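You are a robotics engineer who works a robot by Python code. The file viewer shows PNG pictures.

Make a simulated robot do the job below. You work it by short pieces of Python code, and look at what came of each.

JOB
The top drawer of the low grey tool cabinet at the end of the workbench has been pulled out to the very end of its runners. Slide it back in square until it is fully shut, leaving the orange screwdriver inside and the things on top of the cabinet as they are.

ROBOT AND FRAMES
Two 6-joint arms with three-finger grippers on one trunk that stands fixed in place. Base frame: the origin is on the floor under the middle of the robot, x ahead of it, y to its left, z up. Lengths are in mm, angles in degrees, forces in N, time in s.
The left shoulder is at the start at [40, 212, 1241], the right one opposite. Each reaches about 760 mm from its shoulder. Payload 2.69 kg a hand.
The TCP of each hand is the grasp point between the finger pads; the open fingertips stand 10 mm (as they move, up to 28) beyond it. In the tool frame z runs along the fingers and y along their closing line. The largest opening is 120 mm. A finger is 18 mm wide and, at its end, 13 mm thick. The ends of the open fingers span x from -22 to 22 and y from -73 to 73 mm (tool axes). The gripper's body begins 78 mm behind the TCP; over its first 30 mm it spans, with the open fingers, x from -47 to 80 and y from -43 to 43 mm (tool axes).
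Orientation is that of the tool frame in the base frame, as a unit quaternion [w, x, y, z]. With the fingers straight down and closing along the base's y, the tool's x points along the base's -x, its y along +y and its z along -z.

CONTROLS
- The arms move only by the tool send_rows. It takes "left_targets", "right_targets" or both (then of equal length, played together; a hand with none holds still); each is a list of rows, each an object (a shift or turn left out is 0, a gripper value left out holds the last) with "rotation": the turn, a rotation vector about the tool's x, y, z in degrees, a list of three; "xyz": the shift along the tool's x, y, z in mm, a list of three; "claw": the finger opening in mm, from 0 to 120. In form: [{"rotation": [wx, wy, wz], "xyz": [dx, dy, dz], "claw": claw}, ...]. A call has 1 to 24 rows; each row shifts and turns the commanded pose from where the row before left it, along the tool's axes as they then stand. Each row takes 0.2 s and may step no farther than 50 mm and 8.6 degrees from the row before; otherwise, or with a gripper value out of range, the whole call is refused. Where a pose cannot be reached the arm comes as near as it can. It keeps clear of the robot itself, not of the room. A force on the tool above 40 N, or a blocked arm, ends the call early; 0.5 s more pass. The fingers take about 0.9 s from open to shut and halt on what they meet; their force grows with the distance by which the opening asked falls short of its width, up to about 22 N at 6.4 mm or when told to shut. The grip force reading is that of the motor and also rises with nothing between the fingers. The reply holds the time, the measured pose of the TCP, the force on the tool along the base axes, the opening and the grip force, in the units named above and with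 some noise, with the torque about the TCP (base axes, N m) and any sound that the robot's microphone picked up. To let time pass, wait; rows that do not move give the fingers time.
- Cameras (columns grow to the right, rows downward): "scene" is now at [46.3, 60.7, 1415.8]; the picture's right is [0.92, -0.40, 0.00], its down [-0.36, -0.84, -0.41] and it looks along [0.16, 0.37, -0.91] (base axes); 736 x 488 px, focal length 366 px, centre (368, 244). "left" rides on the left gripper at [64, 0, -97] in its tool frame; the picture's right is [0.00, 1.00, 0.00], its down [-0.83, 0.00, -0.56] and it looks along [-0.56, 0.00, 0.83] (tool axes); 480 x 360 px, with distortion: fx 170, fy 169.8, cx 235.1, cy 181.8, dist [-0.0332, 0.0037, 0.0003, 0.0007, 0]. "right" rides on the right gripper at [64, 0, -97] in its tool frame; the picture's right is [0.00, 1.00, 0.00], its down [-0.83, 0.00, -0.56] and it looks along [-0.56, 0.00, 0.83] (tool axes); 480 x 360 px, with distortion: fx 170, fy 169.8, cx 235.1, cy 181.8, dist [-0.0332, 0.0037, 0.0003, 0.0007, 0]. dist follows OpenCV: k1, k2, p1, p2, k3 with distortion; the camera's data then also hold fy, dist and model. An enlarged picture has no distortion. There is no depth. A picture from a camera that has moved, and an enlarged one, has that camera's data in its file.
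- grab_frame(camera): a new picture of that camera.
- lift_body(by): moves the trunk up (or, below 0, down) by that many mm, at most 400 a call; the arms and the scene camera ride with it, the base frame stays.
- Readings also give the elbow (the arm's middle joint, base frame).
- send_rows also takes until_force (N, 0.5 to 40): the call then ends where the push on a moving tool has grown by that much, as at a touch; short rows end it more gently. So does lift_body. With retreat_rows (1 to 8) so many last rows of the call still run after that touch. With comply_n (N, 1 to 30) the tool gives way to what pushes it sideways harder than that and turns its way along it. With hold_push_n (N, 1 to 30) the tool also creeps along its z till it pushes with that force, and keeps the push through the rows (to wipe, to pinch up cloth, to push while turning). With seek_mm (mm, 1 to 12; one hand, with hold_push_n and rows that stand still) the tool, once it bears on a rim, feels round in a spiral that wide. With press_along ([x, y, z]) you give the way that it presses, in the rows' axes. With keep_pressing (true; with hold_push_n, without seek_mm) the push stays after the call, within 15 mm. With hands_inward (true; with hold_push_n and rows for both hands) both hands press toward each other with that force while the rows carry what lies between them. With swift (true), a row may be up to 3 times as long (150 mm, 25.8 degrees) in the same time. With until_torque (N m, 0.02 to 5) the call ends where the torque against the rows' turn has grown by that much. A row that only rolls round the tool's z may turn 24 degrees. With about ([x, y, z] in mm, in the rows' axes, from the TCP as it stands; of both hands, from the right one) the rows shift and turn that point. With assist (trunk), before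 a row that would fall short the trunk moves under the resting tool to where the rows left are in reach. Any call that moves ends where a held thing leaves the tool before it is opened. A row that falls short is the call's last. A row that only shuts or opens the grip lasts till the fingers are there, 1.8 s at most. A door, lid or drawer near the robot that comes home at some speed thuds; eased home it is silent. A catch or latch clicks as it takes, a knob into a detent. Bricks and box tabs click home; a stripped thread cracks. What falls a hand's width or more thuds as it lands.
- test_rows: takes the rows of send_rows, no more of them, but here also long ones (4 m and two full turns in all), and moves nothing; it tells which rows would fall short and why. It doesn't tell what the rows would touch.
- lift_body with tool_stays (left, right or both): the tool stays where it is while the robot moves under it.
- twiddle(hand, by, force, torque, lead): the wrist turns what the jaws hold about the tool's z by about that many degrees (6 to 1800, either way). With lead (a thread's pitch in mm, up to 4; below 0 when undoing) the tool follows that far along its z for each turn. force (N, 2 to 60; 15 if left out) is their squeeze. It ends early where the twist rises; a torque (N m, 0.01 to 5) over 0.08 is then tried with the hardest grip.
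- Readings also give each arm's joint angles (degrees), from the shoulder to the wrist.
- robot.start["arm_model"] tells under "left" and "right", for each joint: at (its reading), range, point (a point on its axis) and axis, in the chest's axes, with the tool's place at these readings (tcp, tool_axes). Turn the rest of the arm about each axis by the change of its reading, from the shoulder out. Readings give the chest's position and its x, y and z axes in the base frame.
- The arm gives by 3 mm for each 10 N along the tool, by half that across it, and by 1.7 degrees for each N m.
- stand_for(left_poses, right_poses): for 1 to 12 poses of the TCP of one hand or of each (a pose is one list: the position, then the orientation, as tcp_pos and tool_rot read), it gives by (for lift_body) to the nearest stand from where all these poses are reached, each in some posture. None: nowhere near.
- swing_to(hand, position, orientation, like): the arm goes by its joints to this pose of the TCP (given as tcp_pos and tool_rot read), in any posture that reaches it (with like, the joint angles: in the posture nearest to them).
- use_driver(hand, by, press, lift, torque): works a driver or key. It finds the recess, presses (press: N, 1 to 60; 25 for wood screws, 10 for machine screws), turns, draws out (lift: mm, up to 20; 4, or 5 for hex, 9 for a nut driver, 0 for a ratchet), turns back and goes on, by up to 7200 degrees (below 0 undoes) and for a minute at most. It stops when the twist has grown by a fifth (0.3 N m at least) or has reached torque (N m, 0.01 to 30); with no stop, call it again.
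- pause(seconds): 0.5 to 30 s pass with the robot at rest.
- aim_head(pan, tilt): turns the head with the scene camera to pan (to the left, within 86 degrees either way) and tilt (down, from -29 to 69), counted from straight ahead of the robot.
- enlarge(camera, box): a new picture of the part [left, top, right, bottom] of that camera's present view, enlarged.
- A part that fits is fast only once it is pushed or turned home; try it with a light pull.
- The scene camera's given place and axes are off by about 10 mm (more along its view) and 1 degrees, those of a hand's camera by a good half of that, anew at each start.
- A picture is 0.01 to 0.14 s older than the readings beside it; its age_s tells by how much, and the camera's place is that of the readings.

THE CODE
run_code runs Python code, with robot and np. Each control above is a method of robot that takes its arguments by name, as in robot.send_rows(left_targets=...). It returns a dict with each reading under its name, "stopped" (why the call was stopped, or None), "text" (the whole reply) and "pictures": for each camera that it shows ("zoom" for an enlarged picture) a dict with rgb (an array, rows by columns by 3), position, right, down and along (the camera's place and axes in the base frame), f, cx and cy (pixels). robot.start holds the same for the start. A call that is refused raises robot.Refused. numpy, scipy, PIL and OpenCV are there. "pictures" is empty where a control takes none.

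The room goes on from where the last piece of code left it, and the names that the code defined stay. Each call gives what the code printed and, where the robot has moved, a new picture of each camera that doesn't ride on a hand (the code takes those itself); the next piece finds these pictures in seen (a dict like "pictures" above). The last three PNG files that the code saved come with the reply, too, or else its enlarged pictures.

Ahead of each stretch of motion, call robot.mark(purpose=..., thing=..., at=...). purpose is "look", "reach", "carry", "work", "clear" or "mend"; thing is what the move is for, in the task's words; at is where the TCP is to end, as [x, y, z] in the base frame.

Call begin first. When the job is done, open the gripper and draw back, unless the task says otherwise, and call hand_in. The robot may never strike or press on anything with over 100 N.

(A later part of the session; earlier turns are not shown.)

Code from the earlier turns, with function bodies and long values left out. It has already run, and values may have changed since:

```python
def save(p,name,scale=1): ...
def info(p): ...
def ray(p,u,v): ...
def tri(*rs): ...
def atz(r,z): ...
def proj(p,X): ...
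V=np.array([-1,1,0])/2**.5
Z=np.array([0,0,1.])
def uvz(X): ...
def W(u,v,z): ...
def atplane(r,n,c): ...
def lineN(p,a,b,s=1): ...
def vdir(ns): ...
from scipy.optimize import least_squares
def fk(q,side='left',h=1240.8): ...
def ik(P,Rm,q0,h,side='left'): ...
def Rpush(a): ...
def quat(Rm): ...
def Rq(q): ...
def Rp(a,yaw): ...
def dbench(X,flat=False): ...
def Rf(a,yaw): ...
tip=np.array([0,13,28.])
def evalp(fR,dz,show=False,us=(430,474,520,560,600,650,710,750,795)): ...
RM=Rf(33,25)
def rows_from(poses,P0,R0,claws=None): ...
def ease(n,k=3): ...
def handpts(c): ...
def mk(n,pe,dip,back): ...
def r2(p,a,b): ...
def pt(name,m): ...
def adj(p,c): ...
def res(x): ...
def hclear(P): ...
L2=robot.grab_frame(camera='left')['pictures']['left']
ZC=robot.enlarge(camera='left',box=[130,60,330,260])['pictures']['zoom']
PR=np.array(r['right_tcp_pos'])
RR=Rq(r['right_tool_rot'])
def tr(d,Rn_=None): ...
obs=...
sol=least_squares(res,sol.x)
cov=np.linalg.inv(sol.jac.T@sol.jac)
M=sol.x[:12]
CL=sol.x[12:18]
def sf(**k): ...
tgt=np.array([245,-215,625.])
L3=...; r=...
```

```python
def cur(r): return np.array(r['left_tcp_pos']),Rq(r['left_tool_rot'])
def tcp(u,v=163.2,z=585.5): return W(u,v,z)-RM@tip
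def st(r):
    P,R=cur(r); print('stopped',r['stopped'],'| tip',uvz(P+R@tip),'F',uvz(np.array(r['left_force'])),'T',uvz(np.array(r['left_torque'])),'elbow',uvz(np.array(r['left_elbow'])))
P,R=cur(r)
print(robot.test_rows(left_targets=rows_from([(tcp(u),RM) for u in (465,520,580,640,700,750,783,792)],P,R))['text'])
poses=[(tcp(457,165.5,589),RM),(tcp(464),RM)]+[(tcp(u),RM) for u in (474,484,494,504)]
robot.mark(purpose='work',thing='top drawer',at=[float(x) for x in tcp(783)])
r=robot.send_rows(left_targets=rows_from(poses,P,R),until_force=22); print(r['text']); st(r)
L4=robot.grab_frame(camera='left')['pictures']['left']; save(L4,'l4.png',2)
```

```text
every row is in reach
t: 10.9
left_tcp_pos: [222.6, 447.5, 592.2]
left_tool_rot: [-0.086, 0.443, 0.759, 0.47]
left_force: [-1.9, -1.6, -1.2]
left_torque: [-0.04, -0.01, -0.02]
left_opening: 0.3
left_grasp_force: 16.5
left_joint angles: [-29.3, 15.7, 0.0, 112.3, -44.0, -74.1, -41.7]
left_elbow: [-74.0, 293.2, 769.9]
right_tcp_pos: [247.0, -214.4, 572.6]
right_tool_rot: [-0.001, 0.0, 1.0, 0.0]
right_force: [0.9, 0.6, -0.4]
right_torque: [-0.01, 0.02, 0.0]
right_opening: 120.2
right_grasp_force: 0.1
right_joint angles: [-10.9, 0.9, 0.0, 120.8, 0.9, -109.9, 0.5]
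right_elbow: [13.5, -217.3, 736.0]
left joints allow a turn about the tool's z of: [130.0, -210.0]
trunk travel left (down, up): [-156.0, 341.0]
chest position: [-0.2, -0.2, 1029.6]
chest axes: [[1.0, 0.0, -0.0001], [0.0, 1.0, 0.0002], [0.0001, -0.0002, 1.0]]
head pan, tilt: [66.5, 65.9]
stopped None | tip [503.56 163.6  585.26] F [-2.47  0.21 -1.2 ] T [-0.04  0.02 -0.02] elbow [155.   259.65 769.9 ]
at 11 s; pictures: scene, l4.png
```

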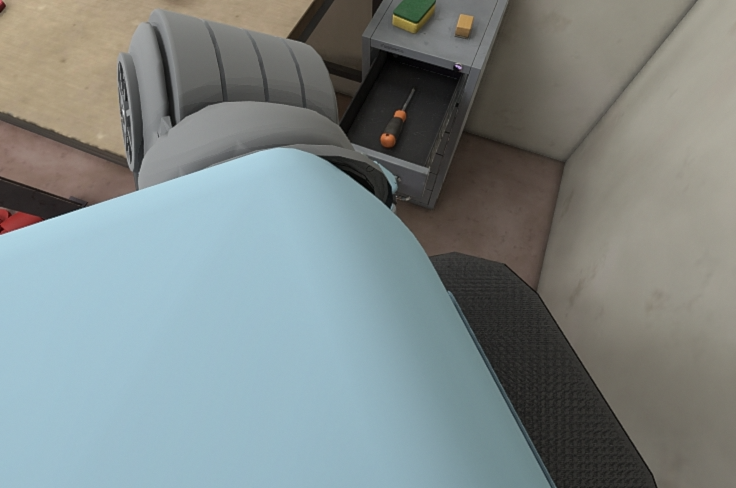

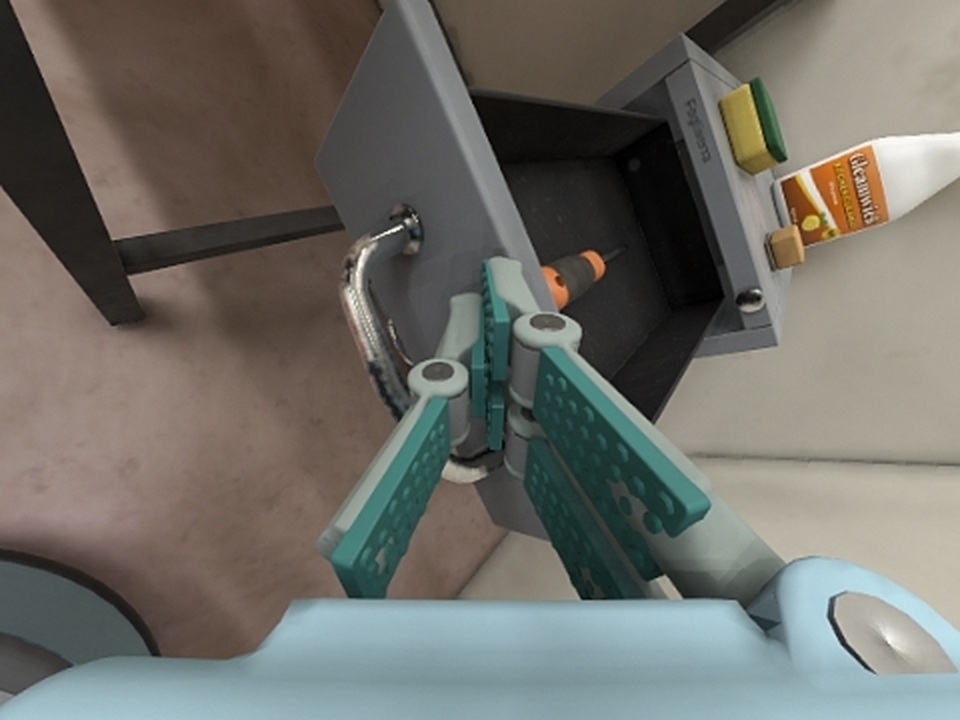

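```python
for L,a,b in [(L3,(353,176),(438,242)),(L4,(314,161),(405,229))]:
    print(uvz(atplane(r2(adj(L,CL),*a),V,277.3)),uvz(atplane(r2(adj(L,CL),*b),V,218.5)))
P,R=tcp(504),RM
us=504+(752-504)*ease(17,4)
r=robot.send_rows(left_targets=rows_from([(tcp(u),RM) for u in us],P,R)); print(r['text']); st(r)
L5=robot.grab_frame(camera='left')['pictures']['left']; save(L5,'l5.png',2)
```

```text
[463.69 277.3  514.64] [460.41 218.5  559.79]
[494.39 277.3  510.31] [492.27 218.5  556.68]
t: 14.6
left_tcp_pos: [397.4, 622.2, 590.8]
left_tool_rot: [-0.085, 0.443, 0.759, 0.47]
left_force: [-1.8, -0.9, 0.2]
left_torque: [-0.03, 0.04, -0.01]
left_opening: 0.3
left_grasp_force: 16.3
left_joint angles: [13.4, 32.0, 0.0, 56.5, -27.3, -50.5, -48.1]
left_elbow: [125.2, 368.4, 794.2]
right_tcp_pos: [246.9, -214.3, 572.5]
right_tool_rot: [-0.001, 0.0, 1.0, 0.0]
right_force: [-0.2, -0.2, -0.3]
right_torque: [0.02, -0.02, -0.01]
right_opening: 120.2
right_grasp_force: 0.0
right_joint angles: [-10.9, 0.9, 0.0, 120.8, 0.9, -109.9, 0.5]
right_elbow: [13.5, -217.3, 736.0]
left joints allow a turn about the tool's z of: [120.0, -220.0]
trunk travel left (down, up): [-156.0, 341.0]
chest position: [-0.2, -0.2, 1029.6]
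chest axes: [[1.0, 0.0, -0.0001], [0.0, 1.0, 0.0002], [0.0001, -0.0002, 1.0]]
head pan, tilt: [66.5, 65.9]
stopped None | tip [750.7  163.49 583.86] F [-1.91  0.64  0.2 ] T [ 0.01  0.05 -0.01] elbow [349.03 171.97 794.2 ]
at 15 s; pictures: scene, l5.png
```

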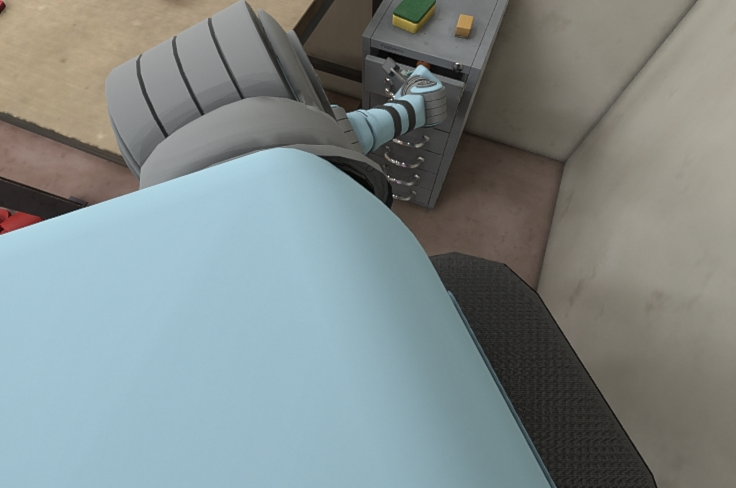

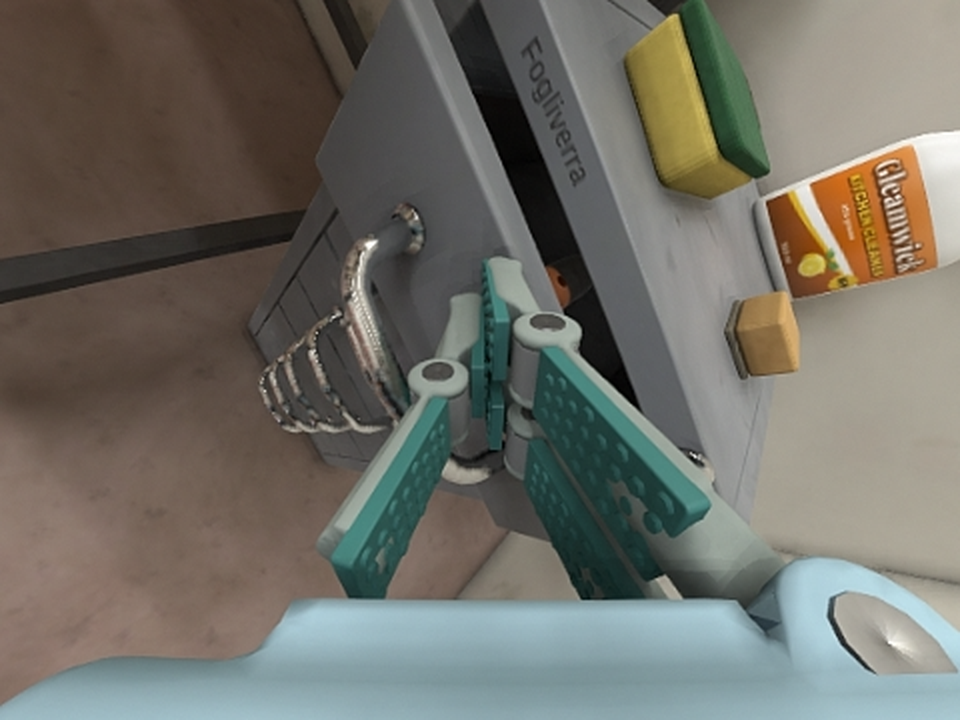

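```python
us=[757,762,767,772,777,781,784,787,790,792,794,796,798,800,802]
rows=rows_from([(tcp(u),RM) for u in us],tcp(752),RM)
t=robot.test_rows(left_targets=rows)['text']; print(t)
if t.startswith('every row'):
    robot.mark(purpose='work',thing='top drawer',at=[float(x) for x in tcp(791)])
    r=robot.send_rows(left_targets=rows,until_force=12); print(r['text']); st(r)
    L6=robot.grab_frame(camera='left')['pictures']['left']; save(L6,'l6.png',2)
    ZS6=robot.enlarge(camera='scene',box=[345,0,495,130])['pictures']['zoom']; save(ZS6,'zs6.png',1.4)
```

```text
every row is in reach
t: 17.7
left_tcp_pos: [425.3, 651.2, 590.8]
left_tool_rot: [-0.088, 0.444, 0.759, 0.469]
left_force: [-4.8, -4.5, 1.2]
left_torque: [-0.04, 0.03, 0.0]
left_opening: 0.3
left_grasp_force: 15.7
left_joint angles: [28.2, 31.4, 0.0, 32.8, -34.2, -38.7, -46.5]
left_elbow: [183.0, 363.7, 819.7]
right_tcp_pos: [247.0, -214.7, 572.6]
right_tool_rot: [-0.001, 0.0, 1.0, 0.0]
right_force: [0.2, -0.2, 0.4]
right_torque: [0.01, -0.01, 0.0]
right_opening: 120.2
right_grasp_force: 0.1
right_joint angles: [-10.8, 0.9, 0.0, 120.8, 0.9, -109.9, 0.5]
right_elbow: [13.5, -217.3, 736.0]
left joints allow a turn about the tool's z of: [120.0, -220.0]
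trunk travel left (down, up): [-157.0, 341.0]
chest position: [-0.4, -0.1, 1029.7]
chest axes: [[1.0, -0.0002, 0.0004], [0.0002, 1.0, 0.0006], [-0.0004, -0.0006, 1.0]]
head pan, tilt: [66.5, 65.9]
heard: click
stopped in row 13 (left hand): the force on the tool changed by as much as was asked; the commanded pose now lies on the row's line, as far along as the tool got
stopped stopped in row 13 (left hand): the force on the tool changed by as much as was asked; the commanded pose now lies on the row's line, as far along as the tool got | tip [790.9  164.35 583.77] F [-6.58  0.21  1.2 ] T [-0.01  0.05  0.  ] elbow [386.58 127.77 819.7 ]
at 18 s; pictures: scene, l6.png, zs6.png
```

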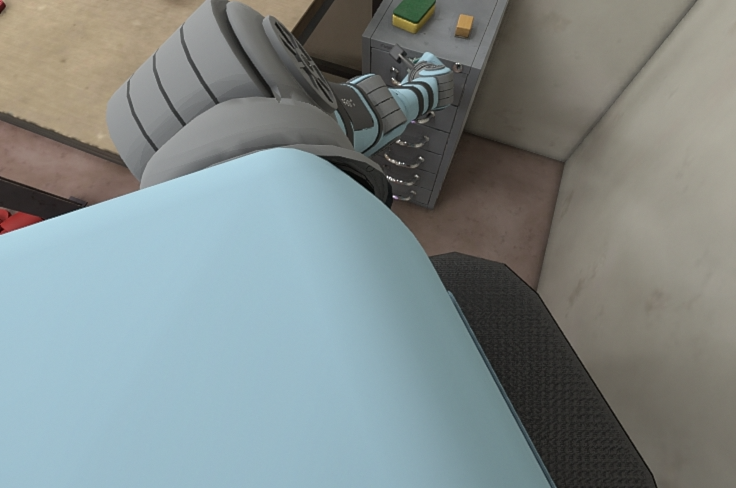

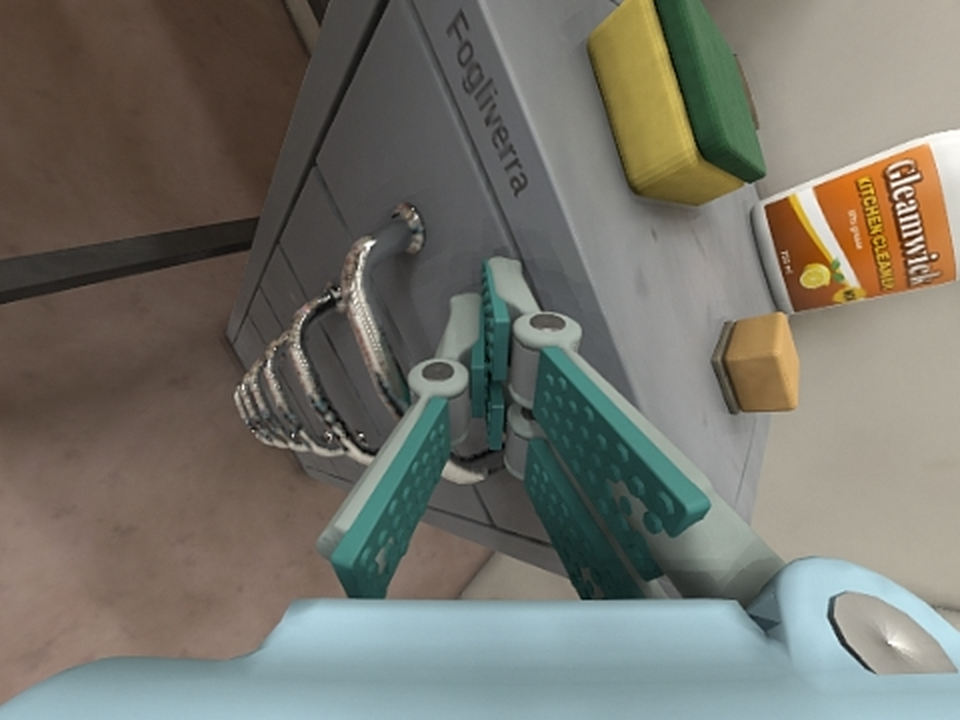

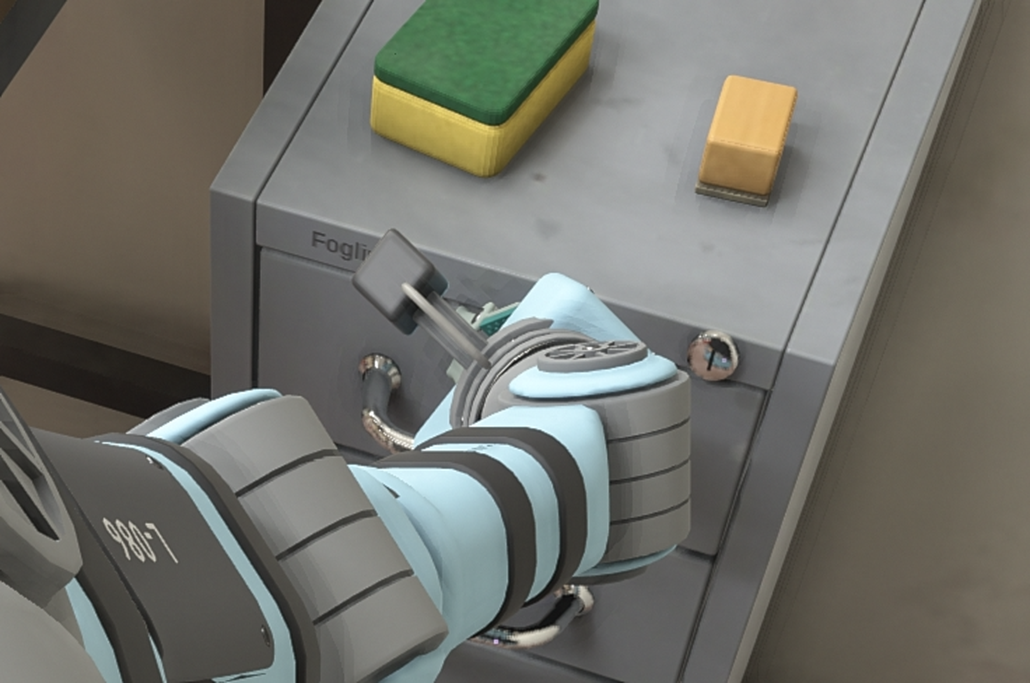

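```python
P,R=cur(r); Pe=tcp(660,160,612)
s=ease(9,3)
poses=[(P+(Pe-P)*t,R) for t in s]
claws=[0 if t<.4 else min(120,120*(t-.4)/.55) for t in s]
rows=rows_from(poses,P,R,claws)
t=robot.test_rows(left_targets=rows)['text']; print(t)
if t.startswith('every row'):
    robot.mark(purpose='clear',thing='top drawer',at=[float(x) for x in Pe])
    r=robot.send_rows(left_targets=rows); print(r['text']); st(r)
    L7=robot.grab_frame(camera='left')['pictures']['left']; save(L7,'l7.png',2)
    ZS7=robot.enlarge(camera='scene',box=[345,0,495,130])['pictures']['zoom']; save(ZS7,'zs7.png',1.4)
```

```text
every row is in reach
t: 19.8
left_tcp_pos: [338.7, 557.0, 619.0]
left_tool_rot: [-0.082, 0.442, 0.76, 0.47]
left_force: [-0.2, -0.4, -0.1]
left_torque: [0.0, 0.0, -0.01]
left_opening: 119.5
left_grasp_force: 0.0
left_joint angles: [-7.1, 33.3, 0.0, 92.3, -23.7, -71.5, -46.2]
left_elbow: [38.5, 375.7, 783.3]
right_tcp_pos: [247.0, -214.2, 572.6]
right_tool_rot: [-0.001, 0.0, 1.0, 0.0]
right_force: [-1.1, 0.3, 0.3]
right_torque: [0.0, 0.02, 0.01]
right_opening: 120.2
right_grasp_force: 0.1
right_joint angles: [-10.9, 0.8, 0.0, 120.8, 0.9, -109.9, 0.5]
right_elbow: [12.9, -216.7, 738.9]
left joints allow a turn about the tool's z of: [120.0, -210.0]
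trunk travel left (down, up): [-157.0, 341.0]
chest position: [0.6, 0.9, 1029.9]
chest axes: [[1.0, 0.0, 0.0], [0.0, 1.0, -0.0001], [0.0, 0.0001, 1.0]]
head pan, tilt: [66.5, 65.9]
stopped None | tip [663.11 158.84 612.08] F [-0.42 -0.14 -0.1 ] T [ 0.    0.   -0.01] elbow [292.88 238.44 783.3 ]
at 20 s; pictures: scene, l7.png, zs7.png
```

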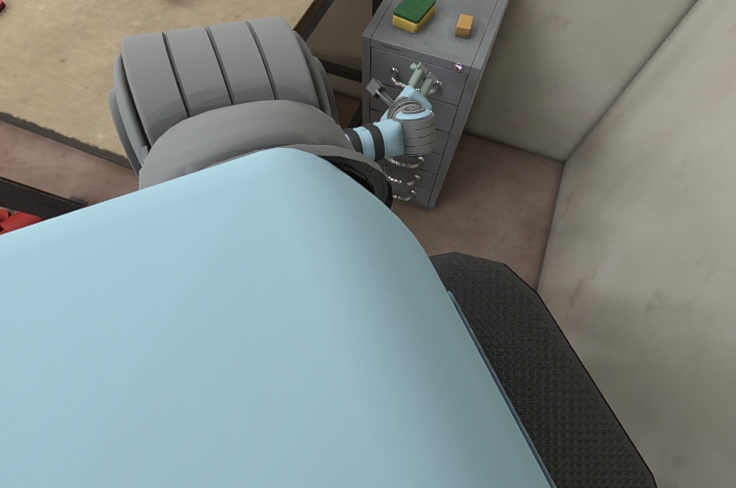

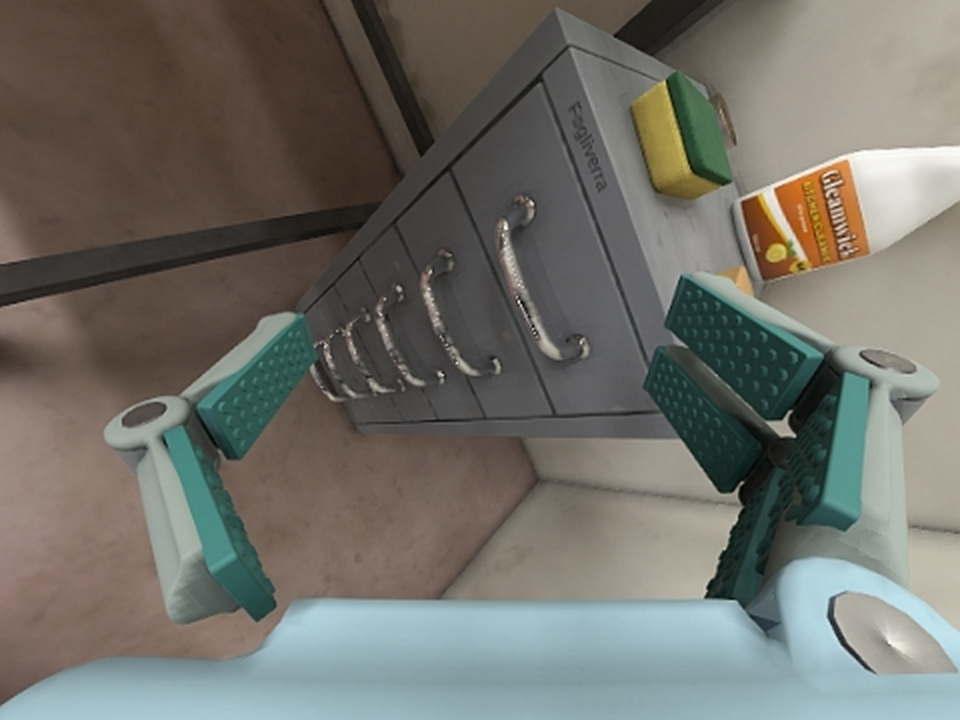

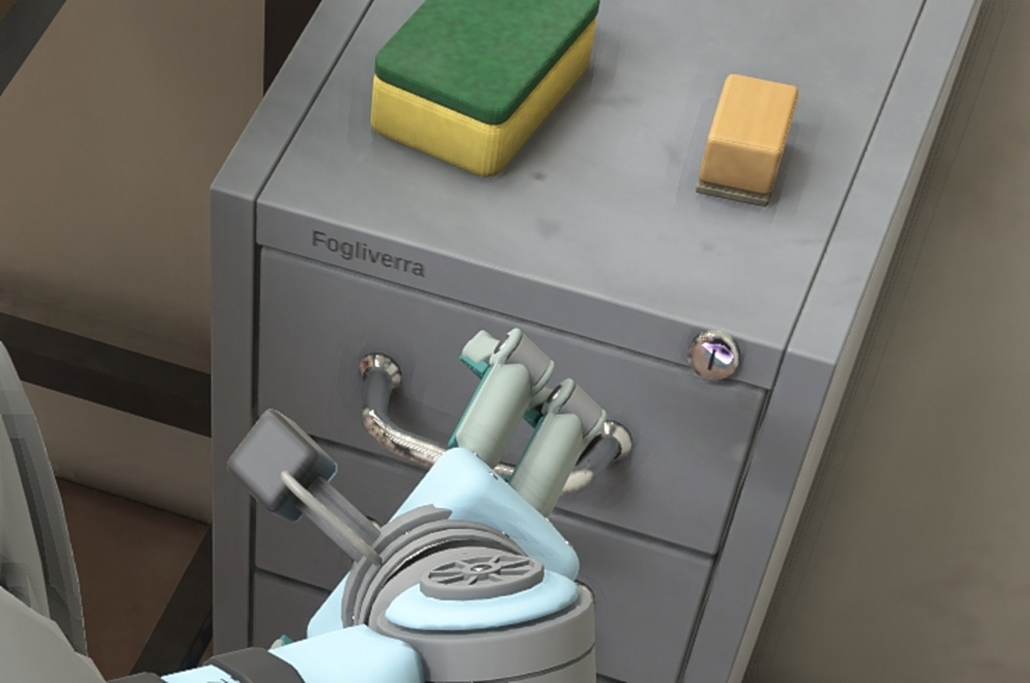

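Request:
hand_in()

```text
Handed in.
```

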